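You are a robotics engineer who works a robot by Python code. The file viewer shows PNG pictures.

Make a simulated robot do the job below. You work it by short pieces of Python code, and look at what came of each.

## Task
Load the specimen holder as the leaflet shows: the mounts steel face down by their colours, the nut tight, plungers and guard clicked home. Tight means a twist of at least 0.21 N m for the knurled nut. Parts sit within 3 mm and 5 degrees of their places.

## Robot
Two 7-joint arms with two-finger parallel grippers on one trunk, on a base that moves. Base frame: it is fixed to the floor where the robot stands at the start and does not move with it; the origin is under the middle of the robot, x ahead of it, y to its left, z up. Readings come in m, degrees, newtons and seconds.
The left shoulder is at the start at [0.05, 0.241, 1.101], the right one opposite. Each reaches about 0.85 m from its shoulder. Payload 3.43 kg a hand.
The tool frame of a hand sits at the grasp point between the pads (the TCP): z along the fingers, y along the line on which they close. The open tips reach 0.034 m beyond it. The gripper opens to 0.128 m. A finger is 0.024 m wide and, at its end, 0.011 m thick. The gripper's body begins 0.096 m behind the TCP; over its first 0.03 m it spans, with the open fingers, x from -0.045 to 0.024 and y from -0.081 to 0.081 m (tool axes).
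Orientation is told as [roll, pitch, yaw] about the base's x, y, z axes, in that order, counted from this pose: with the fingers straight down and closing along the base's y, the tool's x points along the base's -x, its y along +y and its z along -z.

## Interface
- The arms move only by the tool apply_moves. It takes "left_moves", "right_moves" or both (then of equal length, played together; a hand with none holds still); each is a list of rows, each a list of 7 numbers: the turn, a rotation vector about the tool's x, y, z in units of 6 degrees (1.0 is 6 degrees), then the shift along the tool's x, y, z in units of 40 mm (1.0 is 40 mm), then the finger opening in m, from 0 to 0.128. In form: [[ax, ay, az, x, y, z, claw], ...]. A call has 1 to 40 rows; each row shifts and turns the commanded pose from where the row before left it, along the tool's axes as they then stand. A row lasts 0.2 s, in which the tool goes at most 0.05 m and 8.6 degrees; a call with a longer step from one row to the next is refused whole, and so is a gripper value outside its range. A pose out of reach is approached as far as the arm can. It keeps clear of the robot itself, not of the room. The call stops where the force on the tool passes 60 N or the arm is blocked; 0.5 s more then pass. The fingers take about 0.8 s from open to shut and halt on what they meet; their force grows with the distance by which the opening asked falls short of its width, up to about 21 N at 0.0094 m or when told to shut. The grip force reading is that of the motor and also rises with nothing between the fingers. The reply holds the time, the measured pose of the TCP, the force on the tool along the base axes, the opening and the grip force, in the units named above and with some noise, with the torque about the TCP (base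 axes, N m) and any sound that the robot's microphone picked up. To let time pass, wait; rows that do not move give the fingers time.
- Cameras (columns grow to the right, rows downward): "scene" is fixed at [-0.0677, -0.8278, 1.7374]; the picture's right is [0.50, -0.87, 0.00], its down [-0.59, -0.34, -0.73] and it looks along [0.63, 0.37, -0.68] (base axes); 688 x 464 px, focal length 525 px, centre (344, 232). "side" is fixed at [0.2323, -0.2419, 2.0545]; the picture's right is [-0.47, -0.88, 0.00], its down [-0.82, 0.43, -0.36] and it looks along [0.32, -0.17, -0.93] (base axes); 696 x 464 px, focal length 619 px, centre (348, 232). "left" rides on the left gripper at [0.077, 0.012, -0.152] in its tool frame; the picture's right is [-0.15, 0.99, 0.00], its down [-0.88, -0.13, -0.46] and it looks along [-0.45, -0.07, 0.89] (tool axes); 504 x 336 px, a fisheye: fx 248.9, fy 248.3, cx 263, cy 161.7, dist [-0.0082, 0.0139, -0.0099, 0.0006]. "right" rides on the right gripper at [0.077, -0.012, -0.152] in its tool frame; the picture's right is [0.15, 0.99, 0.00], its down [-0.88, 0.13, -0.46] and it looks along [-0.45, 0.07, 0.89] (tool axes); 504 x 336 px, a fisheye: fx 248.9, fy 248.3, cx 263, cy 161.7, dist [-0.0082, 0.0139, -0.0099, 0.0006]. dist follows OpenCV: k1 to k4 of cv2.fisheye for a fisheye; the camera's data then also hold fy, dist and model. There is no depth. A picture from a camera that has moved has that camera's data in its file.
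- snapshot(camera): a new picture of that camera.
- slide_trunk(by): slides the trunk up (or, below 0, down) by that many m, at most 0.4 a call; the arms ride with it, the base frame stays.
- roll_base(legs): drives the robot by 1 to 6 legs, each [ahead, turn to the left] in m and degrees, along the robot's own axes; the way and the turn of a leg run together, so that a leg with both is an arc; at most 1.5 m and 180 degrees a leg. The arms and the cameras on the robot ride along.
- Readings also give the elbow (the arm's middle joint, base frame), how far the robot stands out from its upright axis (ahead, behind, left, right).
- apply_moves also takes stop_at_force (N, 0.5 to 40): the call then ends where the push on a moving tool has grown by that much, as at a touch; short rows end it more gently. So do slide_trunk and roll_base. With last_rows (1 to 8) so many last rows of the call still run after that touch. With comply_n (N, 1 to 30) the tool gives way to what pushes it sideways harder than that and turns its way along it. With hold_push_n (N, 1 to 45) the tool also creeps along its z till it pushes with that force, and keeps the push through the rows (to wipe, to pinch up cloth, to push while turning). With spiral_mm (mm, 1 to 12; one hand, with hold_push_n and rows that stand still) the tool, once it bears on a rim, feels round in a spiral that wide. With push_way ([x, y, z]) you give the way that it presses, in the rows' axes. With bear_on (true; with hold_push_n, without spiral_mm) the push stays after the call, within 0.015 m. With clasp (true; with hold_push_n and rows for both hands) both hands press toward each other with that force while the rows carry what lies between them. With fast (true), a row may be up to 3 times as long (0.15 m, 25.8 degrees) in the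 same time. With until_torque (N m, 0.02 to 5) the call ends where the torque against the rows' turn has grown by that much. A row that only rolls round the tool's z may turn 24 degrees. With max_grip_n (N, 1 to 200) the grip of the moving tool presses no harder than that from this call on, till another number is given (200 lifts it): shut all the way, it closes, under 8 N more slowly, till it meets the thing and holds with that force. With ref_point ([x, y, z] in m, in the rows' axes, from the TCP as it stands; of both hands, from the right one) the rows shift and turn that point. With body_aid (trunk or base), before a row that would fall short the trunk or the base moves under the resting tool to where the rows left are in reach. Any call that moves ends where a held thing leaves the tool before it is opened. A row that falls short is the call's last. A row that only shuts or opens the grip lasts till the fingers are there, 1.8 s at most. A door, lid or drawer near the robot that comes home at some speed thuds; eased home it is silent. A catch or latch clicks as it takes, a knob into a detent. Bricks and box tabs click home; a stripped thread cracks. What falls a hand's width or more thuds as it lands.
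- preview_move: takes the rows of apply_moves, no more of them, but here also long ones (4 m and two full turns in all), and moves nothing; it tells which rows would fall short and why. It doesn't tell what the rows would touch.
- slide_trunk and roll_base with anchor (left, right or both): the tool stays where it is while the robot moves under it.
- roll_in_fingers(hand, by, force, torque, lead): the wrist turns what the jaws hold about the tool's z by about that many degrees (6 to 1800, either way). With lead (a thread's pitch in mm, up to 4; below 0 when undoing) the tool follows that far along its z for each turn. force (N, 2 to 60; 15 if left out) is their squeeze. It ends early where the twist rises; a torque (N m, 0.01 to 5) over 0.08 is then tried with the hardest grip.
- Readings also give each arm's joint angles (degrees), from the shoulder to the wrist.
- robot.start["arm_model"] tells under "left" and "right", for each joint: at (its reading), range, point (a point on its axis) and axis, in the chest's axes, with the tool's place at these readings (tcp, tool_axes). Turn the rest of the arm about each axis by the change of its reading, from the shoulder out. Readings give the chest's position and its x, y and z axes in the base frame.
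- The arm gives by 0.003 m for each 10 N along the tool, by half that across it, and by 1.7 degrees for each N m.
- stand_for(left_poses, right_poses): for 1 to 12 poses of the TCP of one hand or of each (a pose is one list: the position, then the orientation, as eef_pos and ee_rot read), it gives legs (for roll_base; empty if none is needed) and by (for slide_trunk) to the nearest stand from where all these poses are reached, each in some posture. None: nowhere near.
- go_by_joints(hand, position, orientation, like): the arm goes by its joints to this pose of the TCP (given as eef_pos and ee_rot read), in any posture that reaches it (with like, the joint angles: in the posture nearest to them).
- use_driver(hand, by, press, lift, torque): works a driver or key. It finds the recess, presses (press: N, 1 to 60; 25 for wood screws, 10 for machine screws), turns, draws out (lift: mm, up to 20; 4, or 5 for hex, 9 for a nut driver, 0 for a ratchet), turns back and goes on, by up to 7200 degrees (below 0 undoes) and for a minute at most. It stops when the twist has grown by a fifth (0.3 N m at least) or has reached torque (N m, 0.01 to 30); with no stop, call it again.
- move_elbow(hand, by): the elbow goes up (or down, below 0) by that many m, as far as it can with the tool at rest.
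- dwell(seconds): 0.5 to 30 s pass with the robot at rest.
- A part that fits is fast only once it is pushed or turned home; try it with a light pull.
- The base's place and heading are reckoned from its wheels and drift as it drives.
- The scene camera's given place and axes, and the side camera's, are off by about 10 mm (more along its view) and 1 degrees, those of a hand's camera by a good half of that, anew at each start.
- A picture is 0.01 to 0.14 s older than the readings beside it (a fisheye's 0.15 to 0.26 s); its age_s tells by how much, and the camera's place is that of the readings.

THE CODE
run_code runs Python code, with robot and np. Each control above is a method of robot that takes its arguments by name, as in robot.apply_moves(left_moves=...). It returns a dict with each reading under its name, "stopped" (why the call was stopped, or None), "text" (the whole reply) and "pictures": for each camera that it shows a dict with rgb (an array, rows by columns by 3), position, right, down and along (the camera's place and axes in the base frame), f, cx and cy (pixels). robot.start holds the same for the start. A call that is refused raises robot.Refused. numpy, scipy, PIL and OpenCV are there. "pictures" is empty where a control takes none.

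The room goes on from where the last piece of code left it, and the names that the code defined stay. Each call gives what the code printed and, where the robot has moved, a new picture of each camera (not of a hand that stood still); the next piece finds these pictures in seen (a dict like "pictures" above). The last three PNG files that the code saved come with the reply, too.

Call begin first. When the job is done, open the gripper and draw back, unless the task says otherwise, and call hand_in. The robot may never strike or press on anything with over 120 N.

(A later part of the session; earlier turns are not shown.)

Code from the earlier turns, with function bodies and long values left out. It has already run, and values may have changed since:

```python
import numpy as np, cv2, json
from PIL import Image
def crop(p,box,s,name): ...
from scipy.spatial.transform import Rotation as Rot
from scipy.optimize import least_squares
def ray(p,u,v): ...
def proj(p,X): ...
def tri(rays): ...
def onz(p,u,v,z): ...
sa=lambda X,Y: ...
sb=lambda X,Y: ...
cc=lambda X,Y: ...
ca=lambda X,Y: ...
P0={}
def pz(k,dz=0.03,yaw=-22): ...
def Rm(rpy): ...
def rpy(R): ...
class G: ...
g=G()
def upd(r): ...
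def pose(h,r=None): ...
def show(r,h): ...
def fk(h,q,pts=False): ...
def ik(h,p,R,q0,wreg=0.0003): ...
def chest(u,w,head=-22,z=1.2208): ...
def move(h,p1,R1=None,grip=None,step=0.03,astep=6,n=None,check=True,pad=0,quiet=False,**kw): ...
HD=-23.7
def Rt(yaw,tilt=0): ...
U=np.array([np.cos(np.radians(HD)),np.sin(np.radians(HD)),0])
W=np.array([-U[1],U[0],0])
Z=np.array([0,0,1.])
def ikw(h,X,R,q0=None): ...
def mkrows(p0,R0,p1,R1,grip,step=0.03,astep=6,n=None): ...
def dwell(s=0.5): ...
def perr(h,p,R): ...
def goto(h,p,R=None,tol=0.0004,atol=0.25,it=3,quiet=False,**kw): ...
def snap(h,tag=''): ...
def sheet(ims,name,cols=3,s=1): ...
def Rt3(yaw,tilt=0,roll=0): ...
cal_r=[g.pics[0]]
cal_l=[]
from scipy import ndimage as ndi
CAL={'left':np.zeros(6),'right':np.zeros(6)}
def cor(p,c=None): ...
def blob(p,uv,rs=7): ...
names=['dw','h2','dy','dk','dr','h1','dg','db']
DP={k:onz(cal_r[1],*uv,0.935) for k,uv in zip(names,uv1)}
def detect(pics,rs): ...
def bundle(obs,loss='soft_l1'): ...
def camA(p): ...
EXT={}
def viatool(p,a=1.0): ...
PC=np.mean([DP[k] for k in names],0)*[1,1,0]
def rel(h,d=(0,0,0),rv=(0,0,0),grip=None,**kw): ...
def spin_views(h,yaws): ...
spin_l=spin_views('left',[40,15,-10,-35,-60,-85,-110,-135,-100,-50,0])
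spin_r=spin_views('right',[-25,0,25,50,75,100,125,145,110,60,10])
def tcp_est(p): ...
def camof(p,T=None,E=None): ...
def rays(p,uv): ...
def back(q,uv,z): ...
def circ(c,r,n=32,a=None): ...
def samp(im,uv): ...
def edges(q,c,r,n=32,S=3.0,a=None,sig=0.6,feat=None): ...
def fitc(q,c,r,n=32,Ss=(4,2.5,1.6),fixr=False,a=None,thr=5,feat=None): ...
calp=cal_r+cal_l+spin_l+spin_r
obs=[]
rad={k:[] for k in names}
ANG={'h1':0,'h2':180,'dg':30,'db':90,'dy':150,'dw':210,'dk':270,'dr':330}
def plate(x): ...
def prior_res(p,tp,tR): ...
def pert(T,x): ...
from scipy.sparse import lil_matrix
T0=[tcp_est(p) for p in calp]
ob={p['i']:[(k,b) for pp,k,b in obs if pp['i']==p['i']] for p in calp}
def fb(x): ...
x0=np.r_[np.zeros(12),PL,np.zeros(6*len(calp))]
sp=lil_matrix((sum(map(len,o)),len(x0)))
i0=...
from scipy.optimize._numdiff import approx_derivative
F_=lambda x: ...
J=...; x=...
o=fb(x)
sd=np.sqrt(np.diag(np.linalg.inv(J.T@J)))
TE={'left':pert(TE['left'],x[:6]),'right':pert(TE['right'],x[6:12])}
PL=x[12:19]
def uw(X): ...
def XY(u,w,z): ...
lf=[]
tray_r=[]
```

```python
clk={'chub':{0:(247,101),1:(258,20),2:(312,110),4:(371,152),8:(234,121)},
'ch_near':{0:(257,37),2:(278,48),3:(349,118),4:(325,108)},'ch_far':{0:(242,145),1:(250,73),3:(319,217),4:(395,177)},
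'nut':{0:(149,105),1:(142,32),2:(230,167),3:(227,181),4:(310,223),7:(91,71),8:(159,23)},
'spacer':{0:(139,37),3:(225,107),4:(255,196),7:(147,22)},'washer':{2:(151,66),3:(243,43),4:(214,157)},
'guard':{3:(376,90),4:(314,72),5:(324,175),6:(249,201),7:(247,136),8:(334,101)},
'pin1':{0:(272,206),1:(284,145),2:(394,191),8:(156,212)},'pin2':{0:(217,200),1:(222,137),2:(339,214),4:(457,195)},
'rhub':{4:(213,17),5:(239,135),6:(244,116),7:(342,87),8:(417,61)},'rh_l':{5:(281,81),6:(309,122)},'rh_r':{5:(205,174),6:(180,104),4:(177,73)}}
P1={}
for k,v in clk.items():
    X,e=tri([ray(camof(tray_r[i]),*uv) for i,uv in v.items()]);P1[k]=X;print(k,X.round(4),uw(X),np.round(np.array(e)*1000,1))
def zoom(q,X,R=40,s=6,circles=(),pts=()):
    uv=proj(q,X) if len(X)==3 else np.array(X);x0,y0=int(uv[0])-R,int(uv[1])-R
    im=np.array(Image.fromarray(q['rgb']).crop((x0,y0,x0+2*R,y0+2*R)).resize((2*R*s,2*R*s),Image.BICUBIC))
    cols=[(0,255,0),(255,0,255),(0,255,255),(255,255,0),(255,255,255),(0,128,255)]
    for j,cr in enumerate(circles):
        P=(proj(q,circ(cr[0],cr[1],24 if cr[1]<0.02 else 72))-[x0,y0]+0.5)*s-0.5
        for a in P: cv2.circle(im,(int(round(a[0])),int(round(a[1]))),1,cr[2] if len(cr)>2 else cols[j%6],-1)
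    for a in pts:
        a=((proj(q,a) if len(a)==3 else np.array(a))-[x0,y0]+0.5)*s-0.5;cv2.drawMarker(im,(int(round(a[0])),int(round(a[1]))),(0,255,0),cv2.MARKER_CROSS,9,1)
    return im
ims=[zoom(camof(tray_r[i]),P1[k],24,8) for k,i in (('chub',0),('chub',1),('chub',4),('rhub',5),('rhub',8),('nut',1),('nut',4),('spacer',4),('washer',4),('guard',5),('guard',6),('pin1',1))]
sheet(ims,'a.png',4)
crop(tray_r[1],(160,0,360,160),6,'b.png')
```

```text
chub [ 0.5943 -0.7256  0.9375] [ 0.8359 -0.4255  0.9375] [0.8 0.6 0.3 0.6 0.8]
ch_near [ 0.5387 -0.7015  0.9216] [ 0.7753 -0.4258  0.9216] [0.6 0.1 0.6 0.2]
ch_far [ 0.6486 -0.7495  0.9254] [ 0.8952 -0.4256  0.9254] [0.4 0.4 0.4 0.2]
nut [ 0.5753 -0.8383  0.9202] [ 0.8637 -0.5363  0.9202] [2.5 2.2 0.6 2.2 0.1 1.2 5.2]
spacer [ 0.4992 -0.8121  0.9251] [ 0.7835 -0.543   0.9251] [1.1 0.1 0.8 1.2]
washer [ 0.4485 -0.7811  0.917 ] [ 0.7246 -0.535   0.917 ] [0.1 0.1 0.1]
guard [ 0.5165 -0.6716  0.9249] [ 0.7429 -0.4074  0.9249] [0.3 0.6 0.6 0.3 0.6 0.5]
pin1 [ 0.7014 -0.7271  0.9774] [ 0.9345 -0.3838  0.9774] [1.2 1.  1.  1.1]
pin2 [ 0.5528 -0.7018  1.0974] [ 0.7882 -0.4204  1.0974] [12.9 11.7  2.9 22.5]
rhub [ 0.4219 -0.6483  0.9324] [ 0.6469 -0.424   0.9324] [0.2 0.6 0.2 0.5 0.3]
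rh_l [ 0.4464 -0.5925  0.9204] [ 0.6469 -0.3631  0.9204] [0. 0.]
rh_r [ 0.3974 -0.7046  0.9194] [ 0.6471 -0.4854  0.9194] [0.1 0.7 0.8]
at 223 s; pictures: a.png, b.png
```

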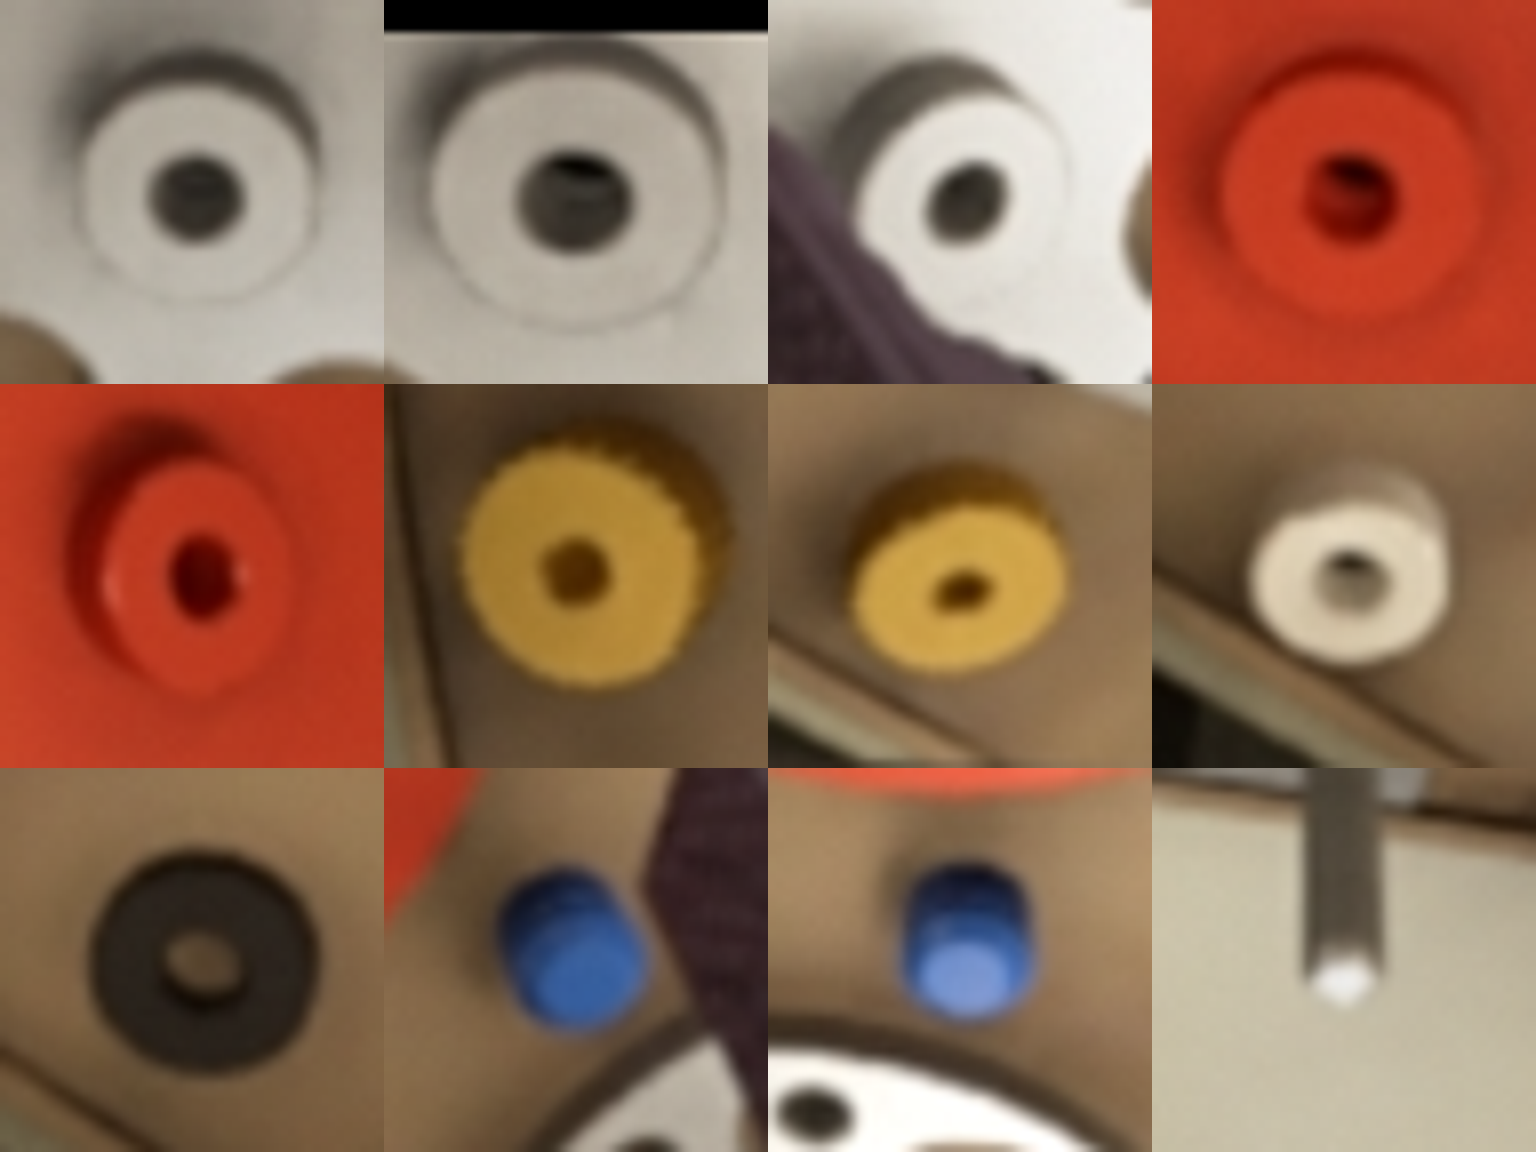

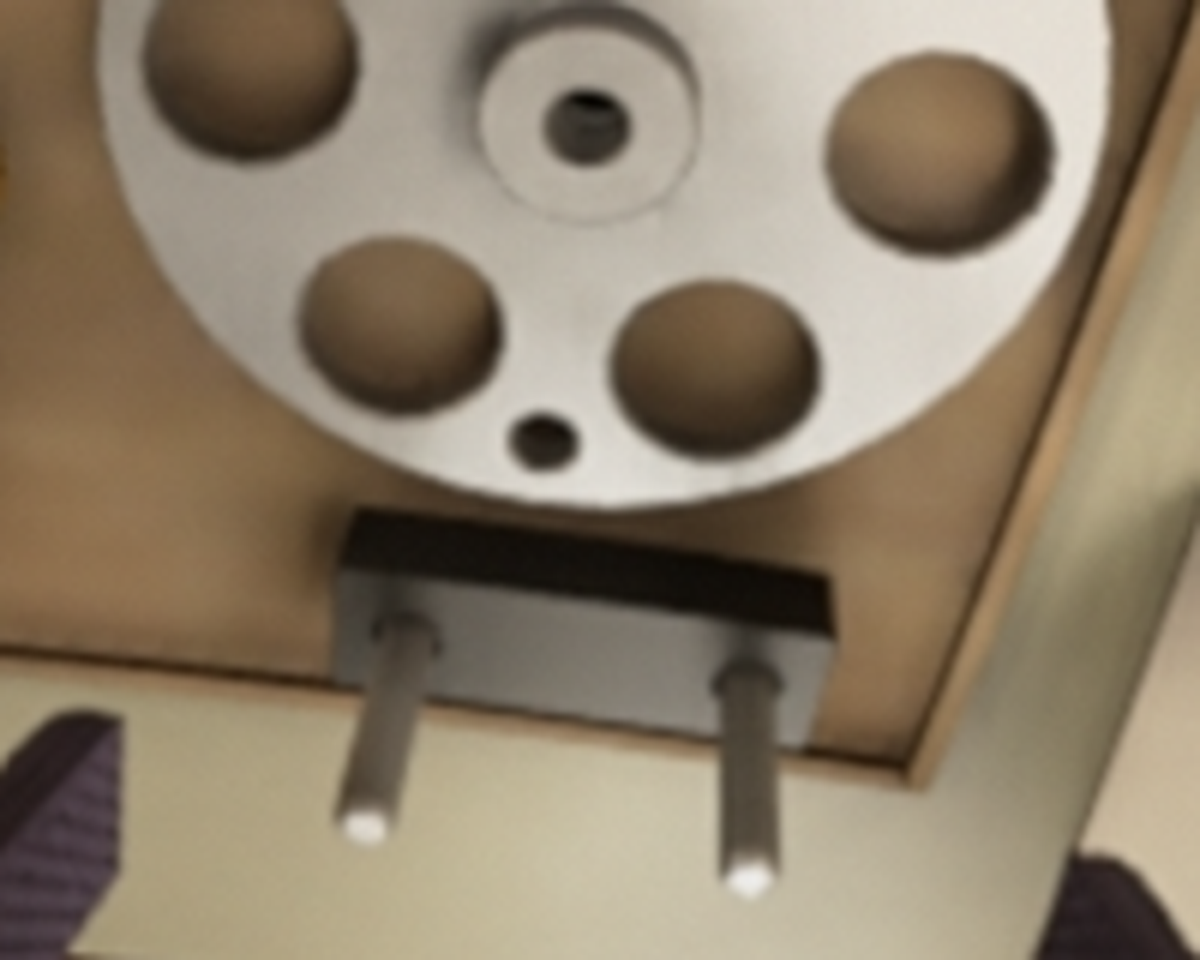

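```python
def mvfit(pics,c,r,maxrms=0.35,minfr=0.9,Ss=(4,2.5,1.6),feat=None,n=32,verbose=True,name='',its=3):
    c=np.array(c,float)
    for it in range(its):
        R_=[];rs=[];used=[]
        for j,p in enumerate(pics):
            q=camof(p);cc_,rr,rms,fr=fitc(q,c,r,n,Ss,feat=feat)
            if rms<maxrms and fr>=minfr and abs(rr-r)<0.25*r+0.0005:
                d=cc_-q['position'];R_.append((q['position'],d/np.linalg.norm(d)));rs.append(rr);used.append(j)
        if len(R_)<2: print(name,'too few',used);return c,r
        c,e=tri(R_);r=np.median(rs)
    if verbose: print(name,c.round(4),'uw',uw(c),'r',round(r*1000,2),'views',used,'e',np.round(np.array(e)*1000,1))
    return c,r
M={}
M['chub']=mvfit(tray_r,P1['chub'],0.0055,name='chub hole')
cc0=M['chub'][0]*[1,1,0]
for a in (30,90,150,210,270,330):
    M['pk%d'%a]=mvfit(tray_r,cc0+0.05*(np.cos(np.radians(a))*U+np.sin(np.radians(a))*W)+0.924*Z,0.0155,name='pocket%d'%a)
for k in ('ch_near','ch_far'): M[k]=mvfit(tray_r,P1[k]*[1,1,0]+0.924*Z,0.005,name=k)
M['crim']=mvfit(tray_r,cc0+0.924*Z,0.072,maxrms=1.5,minfr=0.7,name='rim',n=90)
M['rhub']=mvfit(tray_r,P1['rhub'],0.0055,name='rhub hole',maxrms=0.5)
rc0=M['rhub'][0]*[1,1,0]
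for a in (0,60,120,180,240,300):
    M['rp%d'%a]=mvfit(tray_r,rc0+0.05*(np.cos(np.radians(a))*U+np.sin(np.radians(a))*W)+0.92*Z,0.005,name='redhole%d'%a,maxrms=0.5)
for k in ('rh_l','rh_r'): M[k]=mvfit(tray_r,P1[k],0.005,name=k,maxrms=0.5)
M['rrim']=mvfit(tray_r,rc0+0.92*Z,0.072,maxrms=1.5,minfr=0.7,name='red rim',n=90)
M['nut']=mvfit(tray_r,P1['nut']*[1,1,0]+0.924*Z,0.004,name='nut hole',maxrms=0.5);mvfit(tray_r,M['nut'][0],0.015,name='nut',maxrms=0.7)
M['spacer']=mvfit(tray_r,P1['spacer'],0.005,name='spacer hole',maxrms=0.6);mvfit(tray_r,M['spacer'][0],0.012,name='spacer',maxrms=0.7)
M['washer']=mvfit(tray_r,P1['washer'],0.014,name='washer',maxrms=0.7)
```

```text
chub hole [ 0.5949 -0.7261  0.9365] uw [ 0.8366 -0.4258  0.9365] r 5.61 views [0, 1, 2, 4, 8] e [0.5 0.4 0.4 0.2 0.3]
pocket30 [ 0.6448 -0.7204  0.9219] uw [ 0.88   -0.4005  0.9219] r 16.59 views [0, 1, 2, 4, 8] e [0.5 0.4 0.5 0.3 0.2]
pocket90 [ 0.6149 -0.6801  0.9218] uw [ 0.8364 -0.3756  0.9218] r 16.68 views [0, 1, 2, 4, 7, 8] e [0.6 0.4 0.5 0.3 0.4 0.3]
pocket150 [ 0.565  -0.6859  0.922 ] uw [ 0.793  -0.4009  0.922 ] r 16.67 views [0, 2, 3, 4, 7, 8] e [0.6 0.2 0.2 0.2 0.5 0.2]
pocket210 [ 0.5451 -0.7319  0.9222] uw [ 0.7933 -0.4511  0.9222] r 16.59 views [0, 2, 3, 4, 5, 7, 8] e [0.6 0.3 0.1 0.2 0.4 0.4 0.2]
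pocket270 [ 0.5749 -0.7721  0.9221] uw [ 0.8367 -0.4759  0.9221] r 16.64 views [0, 2, 3, 7, 8] e [0.6 0.4 0.1 0.2 0.2]
pocket330 [ 0.6247 -0.7664  0.9218] uw [ 0.8801 -0.4507  0.9218] r 16.53 views [0, 1, 2, 3, 8] e [0.5 0.2 0.5 0.2 0.3]
ch_near [ 0.5388 -0.7018  0.9225] uw [ 0.7755 -0.4261  0.9225] r 5.59 views [0, 2, 3, 4, 5, 6, 7, 8] e [0.6 0.1 0.2 0.2 0.3 0.2 0.5 0.2]
ch_far [ 0.6501 -0.7502  0.9235] uw [ 0.8968 -0.4256  0.9235] r 5.4 views [0, 1, 3, 4] e [0.3 0.3 0.1 0.4]
rim [ 0.5949 -0.7261  0.9226] uw [ 0.8366 -0.4257  0.9226] r 72.91 views [0, 2, 3, 4, 7, 8] e [0.6 0.3 0.1 0.2 0.2 0.1]
rhub hole [ 0.4217 -0.6485  0.9326] uw [ 0.6469 -0.4243  0.9326] r 5.44 views [4, 5, 6, 7, 8] e [0.2 0.2 0.  0.2 0.1]
redhole0 [ 0.4677 -0.6686  0.9204] uw [ 0.697  -0.4242  0.9204] r 5.66 views [3, 4, 5, 6, 7, 8] e [0.4 0.1 0.3 0.1 0.3 0. ]
redhole60 [ 0.4621 -0.6188  0.9204] uw [ 0.6718 -0.3809  0.9204] r 5.7 views [3, 5, 6, 7, 8] e [0.3 0.2 0.1 0.3 0.1]
redhole120 [ 0.4163 -0.5987  0.9201] uw [ 0.6218 -0.3809  0.9201] r 5.61 views [5, 6, 7, 8] e [0.3 0.1 0.1 0.2]
redhole180 [ 0.3759 -0.6285  0.9201] uw [ 0.5969 -0.4244  0.9201] r 5.39 views [5, 6, 7, 8] e [0.2 0.1 0.2 0.2]
redhole240 [ 0.3816 -0.6783  0.9202] uw [ 0.6221 -0.4677  0.9202] r 5.43 views [4, 5, 6, 7, 8] e [0.1 0.1 0.1 0.3 0.2]
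redhole300 [ 0.4276 -0.6983  0.9203] uw [ 0.6722 -0.4676  0.9203] r 5.47 views [4, 5, 6, 7, 8] e [0.2 0.1 0.1 0.3 0.2]
rh_l [ 0.4462 -0.5925  0.9202] uw [ 0.6467 -0.3632  0.9202] r 5.38 views [3, 5, 6, 7, 8] e [0.3 0.3 0.2 0.3 0.1]
rh_r [ 0.3974 -0.7047  0.9198] uw [ 0.6472 -0.4855  0.9198] r 5.4 views [4, 5, 6, 7] e [0.3 0.2 0.1 0.3]
red rim [ 0.4217 -0.6486  0.9207] uw [ 0.6468 -0.4244  0.9207] r 72.82 views [5, 6, 7, 8] e [0.1 0.  0.1 0.1]
nut hole [ 0.5727 -0.8351  0.9256] uw [ 0.86   -0.5345  0.9256] r 4.22 views [0, 1, 2, 3, 4, 7, 8] e [0.6 0.3 0.4 0.3 0.2 0.3 0.4]
nut [ 0.5724 -0.8349  0.9258] uw [ 0.8597 -0.5344  0.9258] r 15.8 views [0, 1, 2, 3, 4, 7, 8] e [0.6 0.1 0.4 0.2 0.1 0.2 0.4]
spacer hole [ 0.4996 -0.8127  0.9252] uw [ 0.7841 -0.5434  0.9252] r 5.21 views [0, 3, 4, 7] e [0.3 0.2 0.3 0.5]
spacer [ 0.4993 -0.8127  0.9252] uw [ 0.7839 -0.5435  0.9252] r 13.02 views [0, 3, 4, 7] e [0.3 0.2 0.1 0.4]
washer [ 0.4485 -0.7814  0.9174] uw [ 0.7248 -0.5352  0.9174] r 16.06 views [2, 3, 4] e [0.3 0.1 0.2]
at 223 s; pictures: none, as the robot has not moved
```

```python
SC=np.array([PL[0],PL[1],0])
ims=[zoom(camof(p),SC+0.972*Z,42,7,circles=[(SC+0.9207*Z,0.005),(SC+0.985*Z,0.005),(SC+1.008*Z,0.004)]) for p in (spin_l[10],spin_l[7],spin_r[1],spin_r[5],cal_r[3],cal_l[2])]
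sheet(ims,'a.png',3)
ims=[]
for i in (0,1,4,8):
    ims.append(zoom(camof(tray_r[i]),M['chub'][0],28,8,circles=[(M['chub'][0],0.015),(cc0+0.922*Z,0.015)]))
for i in (5,6,7,8):
    ims.append(zoom(camof(tray_r[i]),M['rhub'][0],28,8,circles=[(M['rhub'][0],0.015),(rc0+0.9203*Z,0.015)]))
sheet(ims,'b.png',4)
```

```text
at 223 s; pictures: a.png, b.png
```

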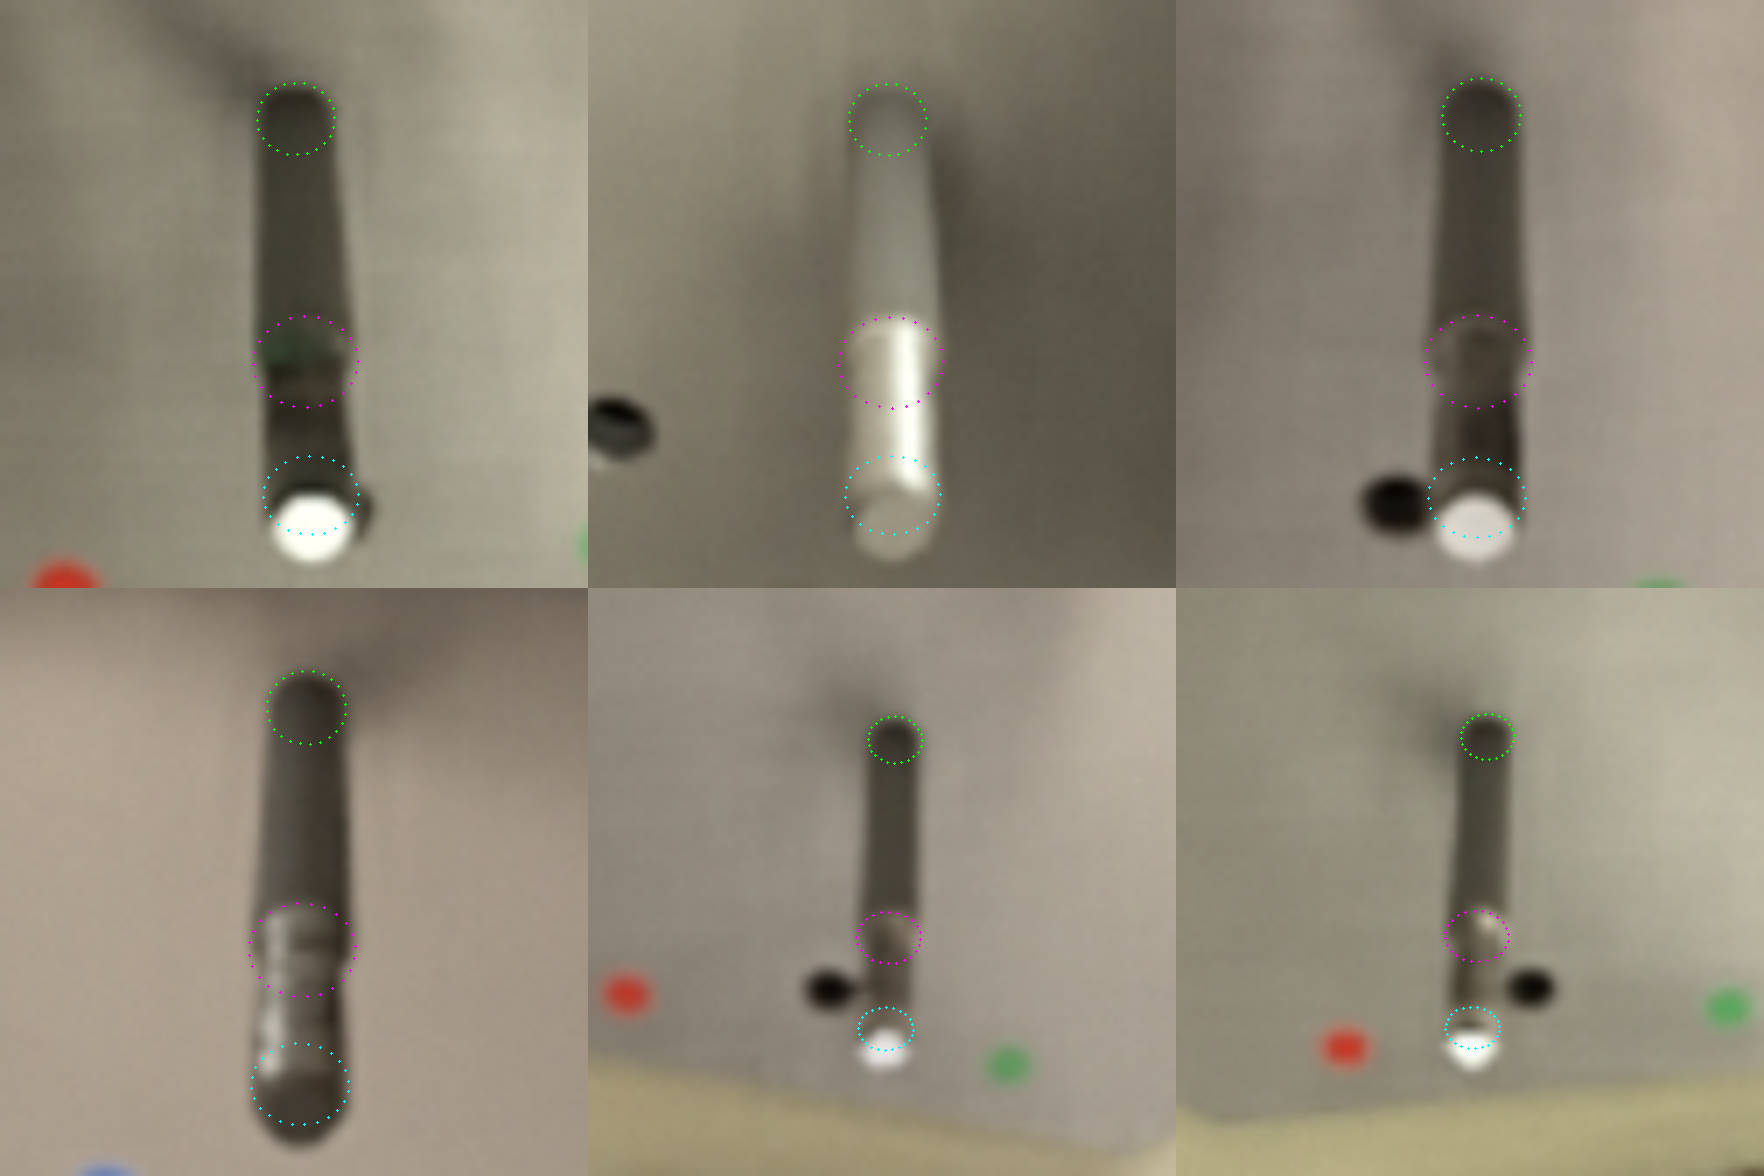

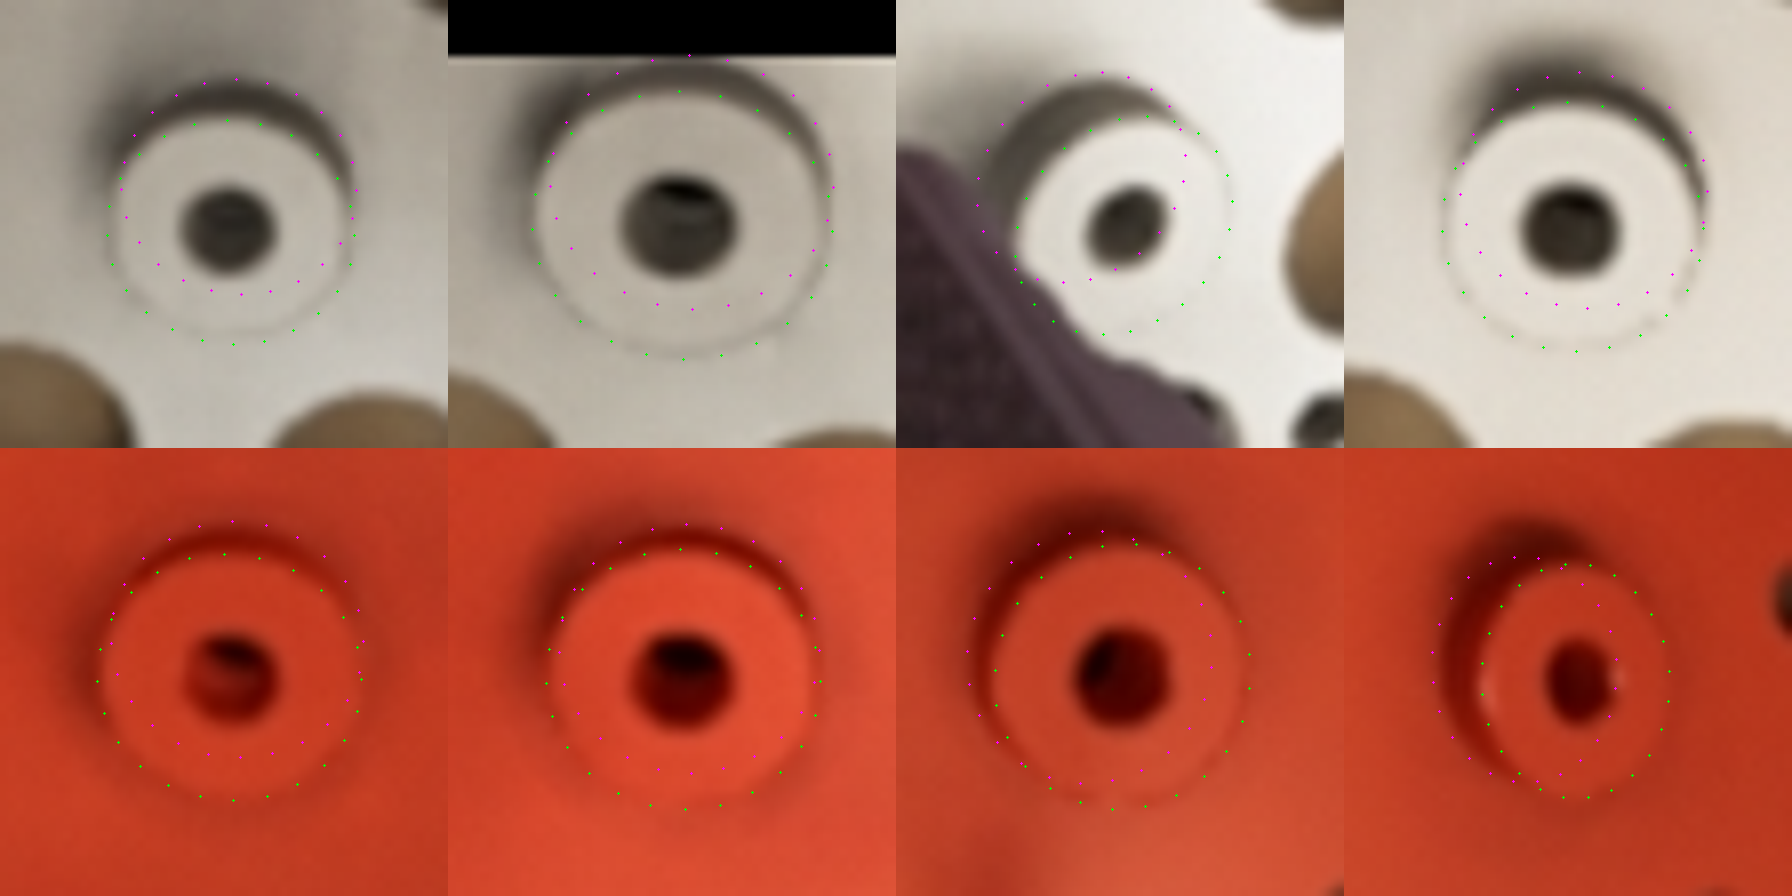

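```python
def pol(R,a,z=0): return np.array([R*np.cos(np.radians(a)),R*np.sin(np.radians(a)),z])
def Rz(a): return Rot.from_euler('z',a,degrees=True).as_matrix()
CARRIER=[(pol(0.0502,a),0.0166) for a in range(30,360,60)]+[(pol(0.061,a),0.0055) for a in (0,180)]+[(np.array([0,0,0.0143]),0.0056)]
RED=[(pol(0.0501,a),0.0055) for a in range(0,360,60)]+[(pol(0.0611,a),0.0054) for a in (90,270)]+[(np.array([0,0,0.0123]),0.0055)]
BASE=[(pol(0.082,a,0.0006),0.0047) for a in range(30,360,60)]+[(pol(0.061,a),0.005) for a in (0,180)]
def findc(q,model,X,R,maxrms=0.3,Ss=(4,2.5,1.6),rtol=0.0008):
    out=[]
    for j,(c,r) in enumerate(model):
        cw=X+R@c;uv=proj(q,cw)
        if not(5<uv[0]<499 and 5<uv[1]<250): continue
        c2,r2,rms,fr=fitc(q,cw,r,32,Ss)
        if rms<maxrms and fr>0.9 and abs(r2-r)<rtol: out.append((j,proj(q,c2)))
    return out
def fitpart(q,model,X,yaw,sz=0.001,stilt=0.3,its=2,verbose=True,**kw):
    "pose of a near level part in q's frame; sz and stilt are priors on height and tilt"
    X0=np.array(X,float);x=np.zeros(6);R0=Rz(yaw)
    for it in range(its):
        X,R=pert((X0,R0),x);ob=findc(q,model,X,R,**kw)
        if len(ob)<2: print('too few',len(ob));return X,yaw,R,ob
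        C=np.array([model[j][0] for j,b in ob]);B=np.array([b for j,b in ob])
        def f(x):
            X,R=pert((X0,R0),x);return np.r_[((proj(q,X+C@R.T)-B)/0.12).ravel(),x[2]/sz,x[3:5]/np.radians(stilt),x[:2]/0.02,x[5]/0.5]
        s=least_squares(f,x,x_scale=0.001,loss='soft_l1',f_scale=2);x=s.x
    X,R=pert((X0,R0),x);e=Rot.from_matrix(R).as_euler('xyz',degrees=True)
    if verbose: print('fit',X.round(4),'tilt',np.degrees(x[3:5]).round(2),'yaw',round(e[2],2),'n',[j for j,b in ob],'px',round(np.sqrt(np.mean(s.fun[:2*len(ob)]**2))*0.12,2))
    return X,e[2],R,ob
def finger_pts(p,T=None):
    tp,tR=T or p.get('T') or tcp_est(p);w=p['w']/2
    return [tp+tR@np.array([x,s*y,0.034]) for s in(-1,1) for x in(-0.012,0.012) for y in (w,w+0.011)]
def look(h,tag='',wait=0.8):
    if wait: dwell(wait)
    p=snap(h,tag);p['T']=tcp_est(p);return p,camof(p)
def shift(h,d=(0,0,0),rv=(0,0,0),grip=None,**kw):
    kw.setdefault('quiet',True);return rel(h,d,rv,grip,**kw)
CX=np.array([0.5949,-0.7261,0.9221])
goto('right',CX*[1,1,0]+1.02*Z,Rt(0),it=1,grip=0.046)
goto('right',CX*[1,1,0]+0.978*Z,Rt(0),it=2)
p,q=look('right');X,yaw,R,ob=fitpart(q,CARRIER,CX,-23.47);print(p['T'][0].round(4),rpy(p['T'][1]).round(2),g.last['right_joint angles'])
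Image.fromarray(zoom(q,X,100,6,circles=[(X+R@c,r) for c,r in CARRIER],pts=finger_pts(p))).save('a.png')
```

```text
right at [0.5956, -0.726, 1.0202] [0.1, 0.0, -23.5] err mm [-0.7 -0.1 -0.2] deg [-0.09  0.04 -0.2 ] it 0 t 225.8 w 0.0462
right at [0.5941, -0.726, 0.979] [-0.3, 0.3, -24.0] err mm [ 0.8 -0.1 -1. ] deg [ 0.15 -0.4   0.3 ] it 1 t 228.6 w 0.0462
fit [ 0.5952 -0.7265  0.9228] tilt [ 0.   -0.23] yaw -23.37 n [2, 3, 6, 7, 8] px 0.12
[ 0.5945 -0.7262  0.9781] [ -0.24   0.23 -24.03] [100.8, 34.3, -116.0, 53.6, 108.9, -80.1, 15.9]
at 229 s; pictures: scene, right, side, a.png
```

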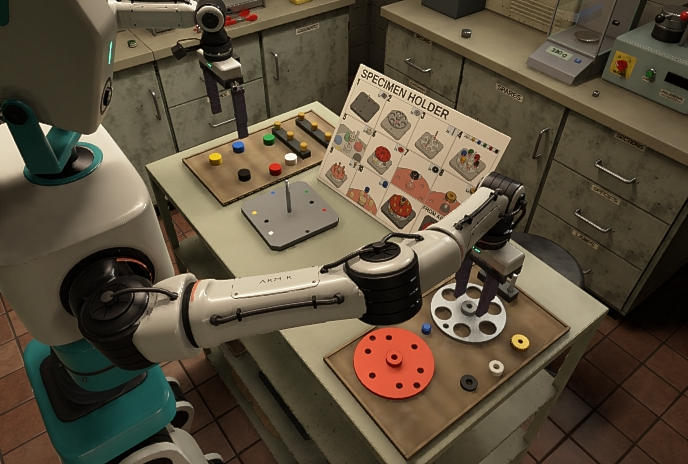

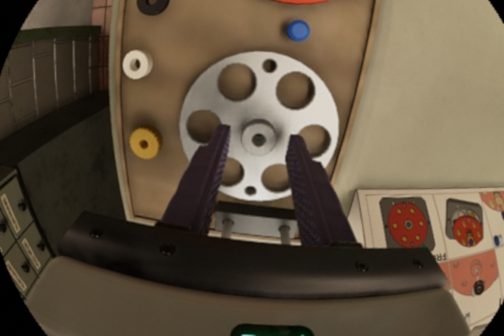

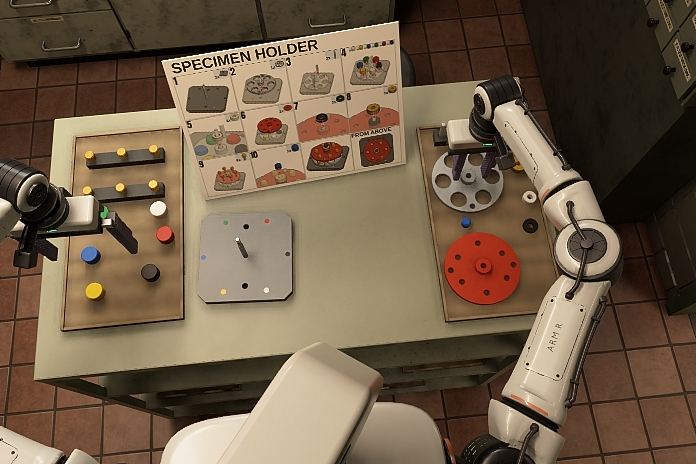

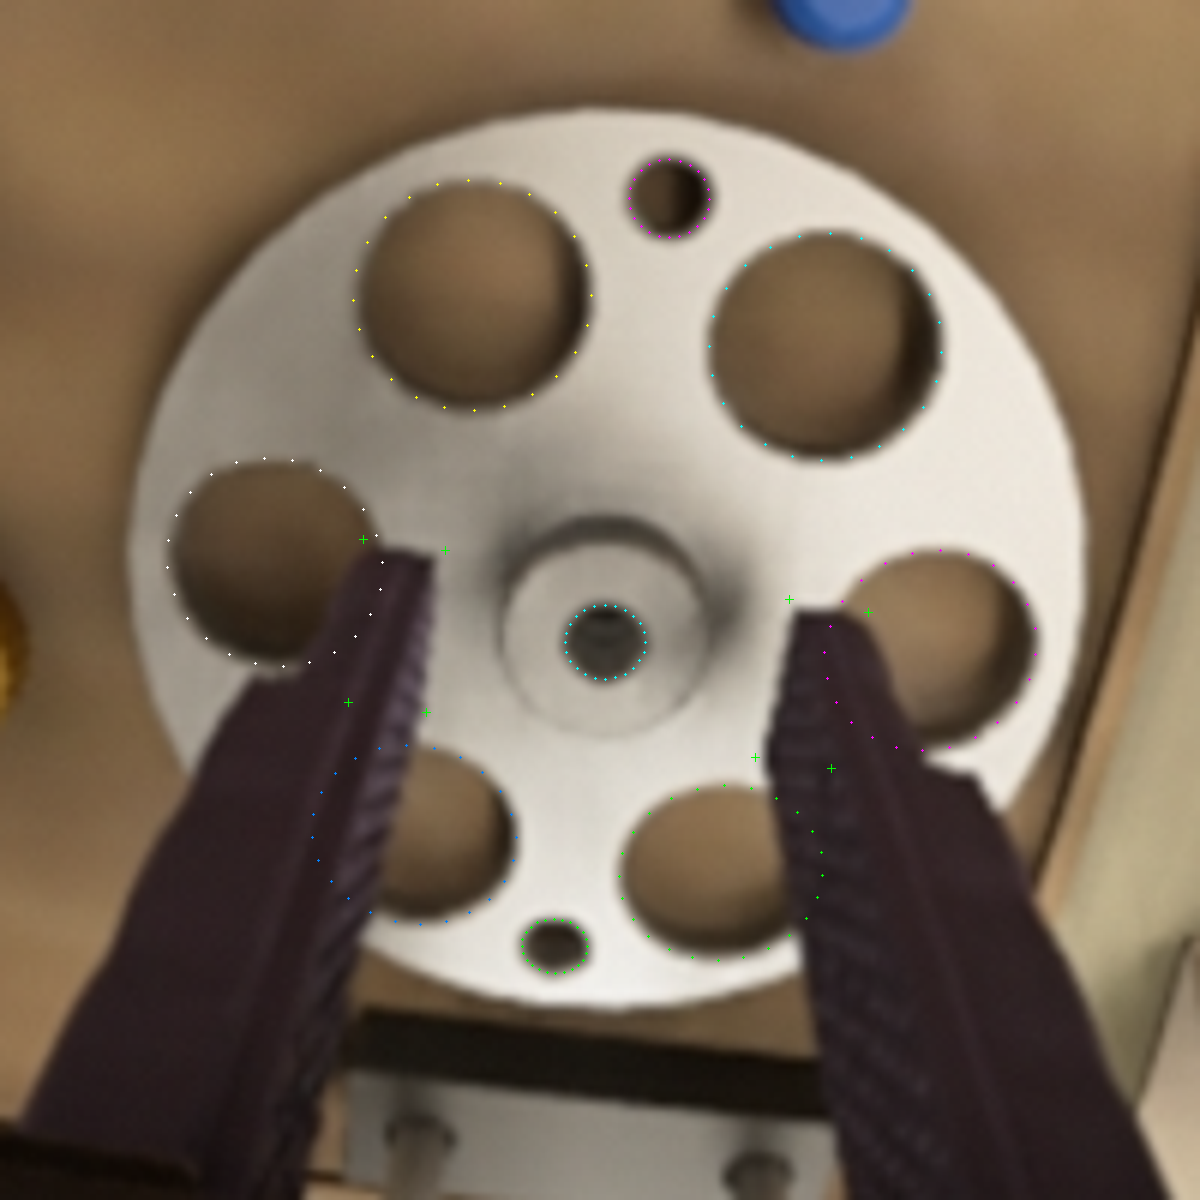

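```python
def align(h,p,Xt,Rt_,z=None):
    "move so that the TCP estimate of picture p comes to Xt, Rt_"
    tp,tR=p['T'];d=np.asarray(Xt,float)-tp
    if z is None: d[2]=0
    else: d[2]=z-tp[2]
    rv=np.degrees(Rot.from_matrix(Rt_@tR.T).as_rotvec())
    print('align',(d*1000).round(2),rv.round(2))
    return shift(h,d,rv,check=False,step=0.01)
align('right',p,X,Rt(0),z=0.962)
dwell(0.5);show(g.last,'right')
r=shift('right',(0,0,-0.009),n=9,stop_at_force=4,quiet=False);print(r['text'])
r=dwell(0.6);show(r,'right');print(r['right_mean force'])
p,q=look('right',wait=0);print(p['T'][0]);X,yaw,R,ob=fitpart(q,CARRIER,CX,-23.47)
```

```text
align [  0.64  -0.29 -16.05] [ 0.12 -0.31  0.33]
right t 230.7 p [0.5955, -0.7265, 0.9626] rot [0.1, 0.0, -23.6] F [-0.1, -0.4, 0.9] M [0.01, -0.01, 0.0] w 0.0462 gf 0.1 | stop: None
right t 232.9 p [0.5951, -0.7256, 0.9571] rot [0.1, 0.0, -23.6] F [-0.1, -0.3, 0.3] M [-0.01, 0.0, -0.01] w 0.0462 gf 0.1 | stop: stopped in row 8 (right hand): the force on the tool changed by as much as was asked; the commanded pose now lies on the row's line, as far along as the tool got
clock: 232.9
left_eef_pos: [0.757, -0.0311, 1.0694]
left_ee_rot: [-0.2, -0.1, -23.6]
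left_contact_force: [0.2, 0.2, 0.0]
left_moment: [-0.03, 0.01, 0.0]
left_grip_width: 0.1281
left_gripper_force: 0.2
left_joint angles: [125.0, 58.0, -122.6, 93.6, 107.6, -87.0, 30.0]
left_elbow: [0.563, 0.1991, 1.3159]
right_eef_pos: [0.5951, -0.7256, 0.9571]
right_ee_rot: [0.1, 0.0, -23.6]
right_contact_force: [-0.1, -0.3, 0.3]
right_moment: [-0.01, 0.0, -0.01]
right_grip_width: 0.0462
right_gripper_force: 0.1
right_joint angles: [98.3, 34.4, -115.3, 53.3, 108.2, -77.9, 15.3]
right_elbow: [0.3034, -0.667, 1.2497]
right joints allow a turn about the tool's z of: [160.0, -190.0]
trunk travel left (down, up): [-0.391, 0.01]
robot x, y, heading: [0.1787, -0.1722, -23.7]
stands out: [0.649, 0.28, 0.565, 0.469]
chest position: [0.1791, -0.1717, 1.2197]
chest axes: [[0.9157, -0.4019, 0.0], [0.4019, 0.9157, 0.0], [0.0, 0.0, 1.0]]
stops so far: 1
stopped in row 8 (right hand): the force on the tool changed by as much as was asked; the commanded pose now lies on the row's line, as far along as the tool got
right t 233.5 p [0.5951, -0.7256, 0.9571] rot [0.1, 0.1, -23.6] F [-0.4, -0.5, 0.2] M [-0.01, 0.03, -0.02] w 0.0462 gf 0.0 | stop: None
[0.17, -0.07, 0.31]
[ 0.59506802 -0.72564969  0.95668529]
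fit [ 0.5945 -0.7262  0.9225] tilt [ 0.02 -0.14] yaw -23.4 n [2, 3, 6, 7, 8] px 0.11
at 234 s; pictures: scene, right, side
```

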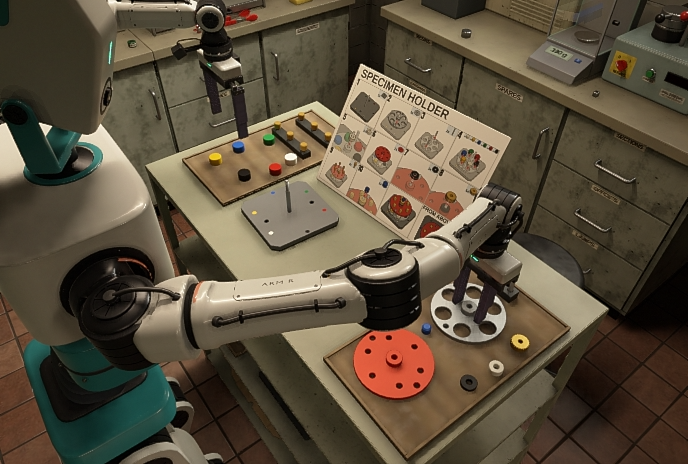

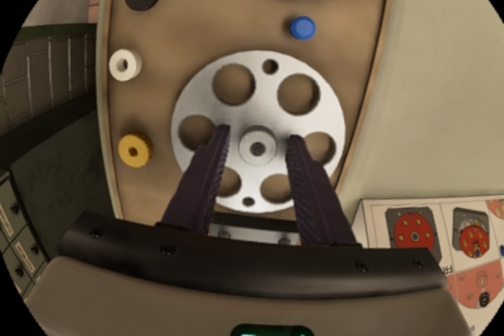

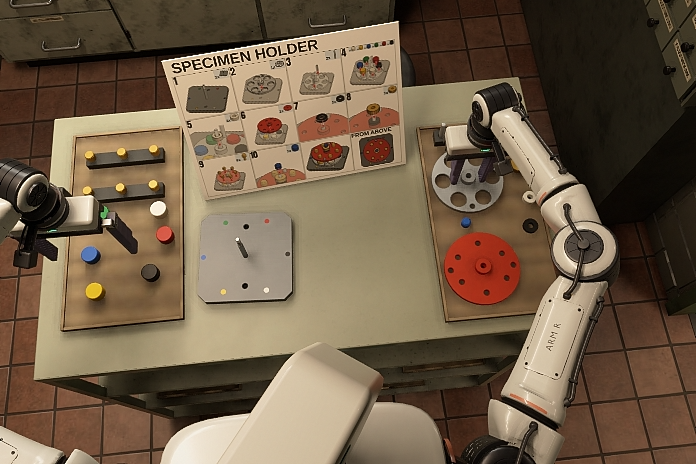

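```python
def grip(h,w,n=1,**kw):
    g.grip[h]=w;r=upd(robot.apply_moves(**{h+'_moves':[[0.]*6+[w]]*n},**kw));return r
shift('right',(-0.0004,-0.0003,0.0005),check=False)
r=grip('right',0.0,1);show(r,'right');r=dwell(0.6);show(r,'right');print(r['right_mean force'])
r=shift('right',(0,0,0.02),step=0.004,quiet=False);r=dwell(0.8);print(r['right_mean force'],r['right_moment'])
def inhand(p,R=None):
    "camera with the TCP at the origin, the hand turned as R (default: as read)"
    return camof(p,(np.zeros(3),p['T'][1] if R is None else R))
p,q=look('right',wait=0);qi=inhand(p)
X,yaw,R,ob=fitpart(qi,CARRIER,[0,0,-0.035],-23.47,sz=0.003,stilt=2);print(rpy(p['T'][1]))
```

```text
right t 234.9 p [0.5938, -0.7264, 0.9564] rot [0.1, 0.0, -23.5] F [0.6, 0.2, 1.1] M [0.03, -0.05, 0.01] w 0.0296 gf 21.1 | stop: None
right t 235.5 p [0.5938, -0.7264, 0.9564] rot [0.1, 0.0, -23.5] F [0.6, 0.8, -0.5] M [0.02, -0.02, 0.02] w 0.0296 gf 20.8 | stop: None
[0.06, 0.48, -0.1]
right t 237.8 p [0.5933, -0.7278, 0.9765] rot [0.1, 0.0, -23.7] F [-0.8, -0.9, -9.4] M [-0.01, -0.02, 0.01] w 0.0296 gf 21.1 | stop: None
[-0.08, -0.35, -9.38] [-0.01, 0.03, 0.03]
fit [ 0.0004 -0.0002 -0.0342] tilt [-0.1  -0.24] yaw -23.47 n [2, 3, 6, 7, 8] px 0.12
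[ 1.23271081e-01  2.32136016e-02 -2.35504058e+01]
at 239 s; pictures: scene, right, side
```

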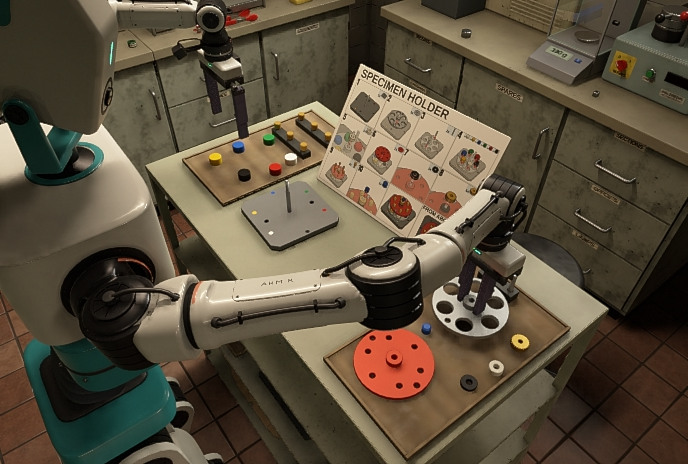

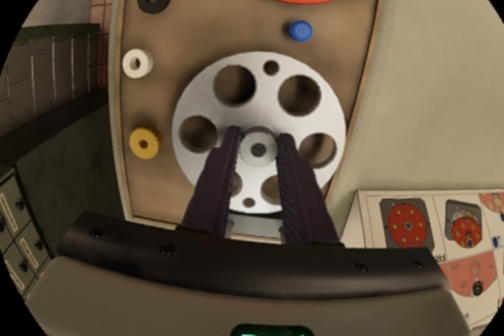

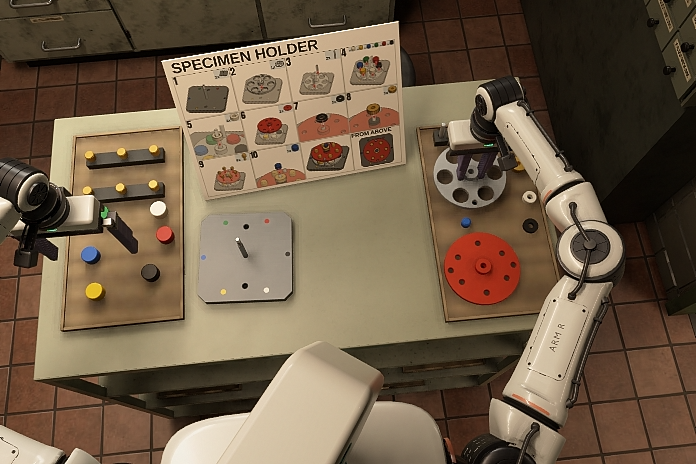

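```python
PY=np.degrees(PL[3])
move('right',CX*[1,1,0]+1.0*Z,step=0.008,quiet=True)
move('right',XY(0.72,-0.38,1.0),step=0.012,quiet=True)
r=move('right',XY(0.713,-0.12,1.02),Rt(PY-HD),step=0.012)
r=move('right',XY(0.713,-0.10,1.075),step=0.01)
goto('right',SC+1.072*Z,Rt(PY-HD),step=0.01,it=2)
p,q=look('right');qi=inhand(p);print(g.last['right_mean force'])
X,yaw,R,ob=fitpart(qi,CARRIER,[0,0,-0.0345],PY,sz=0.003,stilt=2);print(p['T'][0].round(4),rpy(p['T'][1]).round(2))
Image.fromarray(zoom(q,p['T'][0]+X,115,5,circles=[(p['T'][0]+X+R@c,r) for c,r in CARRIER]+[(SC+PL[2]*Z+Rz(PY)@c,r,(255,255,255)) for c,r in BASE])).save('a.png')
```

```text
right t 247.3 p [0.6083, -0.3973, 1.0183] rot [0.1, 0.0, -26.5] F [0.6, -0.6, -8.6] M [0.03, 0.0, 0.06] w 0.0296 gf 21.3 | stop: None
right t 249.1 p [0.6108, -0.3763, 1.0753] rot [0.1, -0.1, -26.5] F [0.0, 0.7, -9.0] M [-0.04, 0.0, -0.01] w 0.0296 gf 21.2 | stop: None
right at [0.6648, -0.2595, 1.0711] [-0.3, -0.2, -26.5] err mm [ 0.5 -0.2  0.9] deg [ 0.36  0.04 -0.07] it 1 t 254.2 w 0.0296
[-0.11, 0.05, -9.12]
fit [ 0.0005 -0.0006 -0.0343] tilt [-0.8  -0.17] yaw -26.31 n [2, 3, 4, 6, 7, 8] px 0.17
[ 0.6651 -0.26    1.0708] [ -0.32  -0.24 -26.51]
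at 255 s; pictures: scene, right, side, a.png
```

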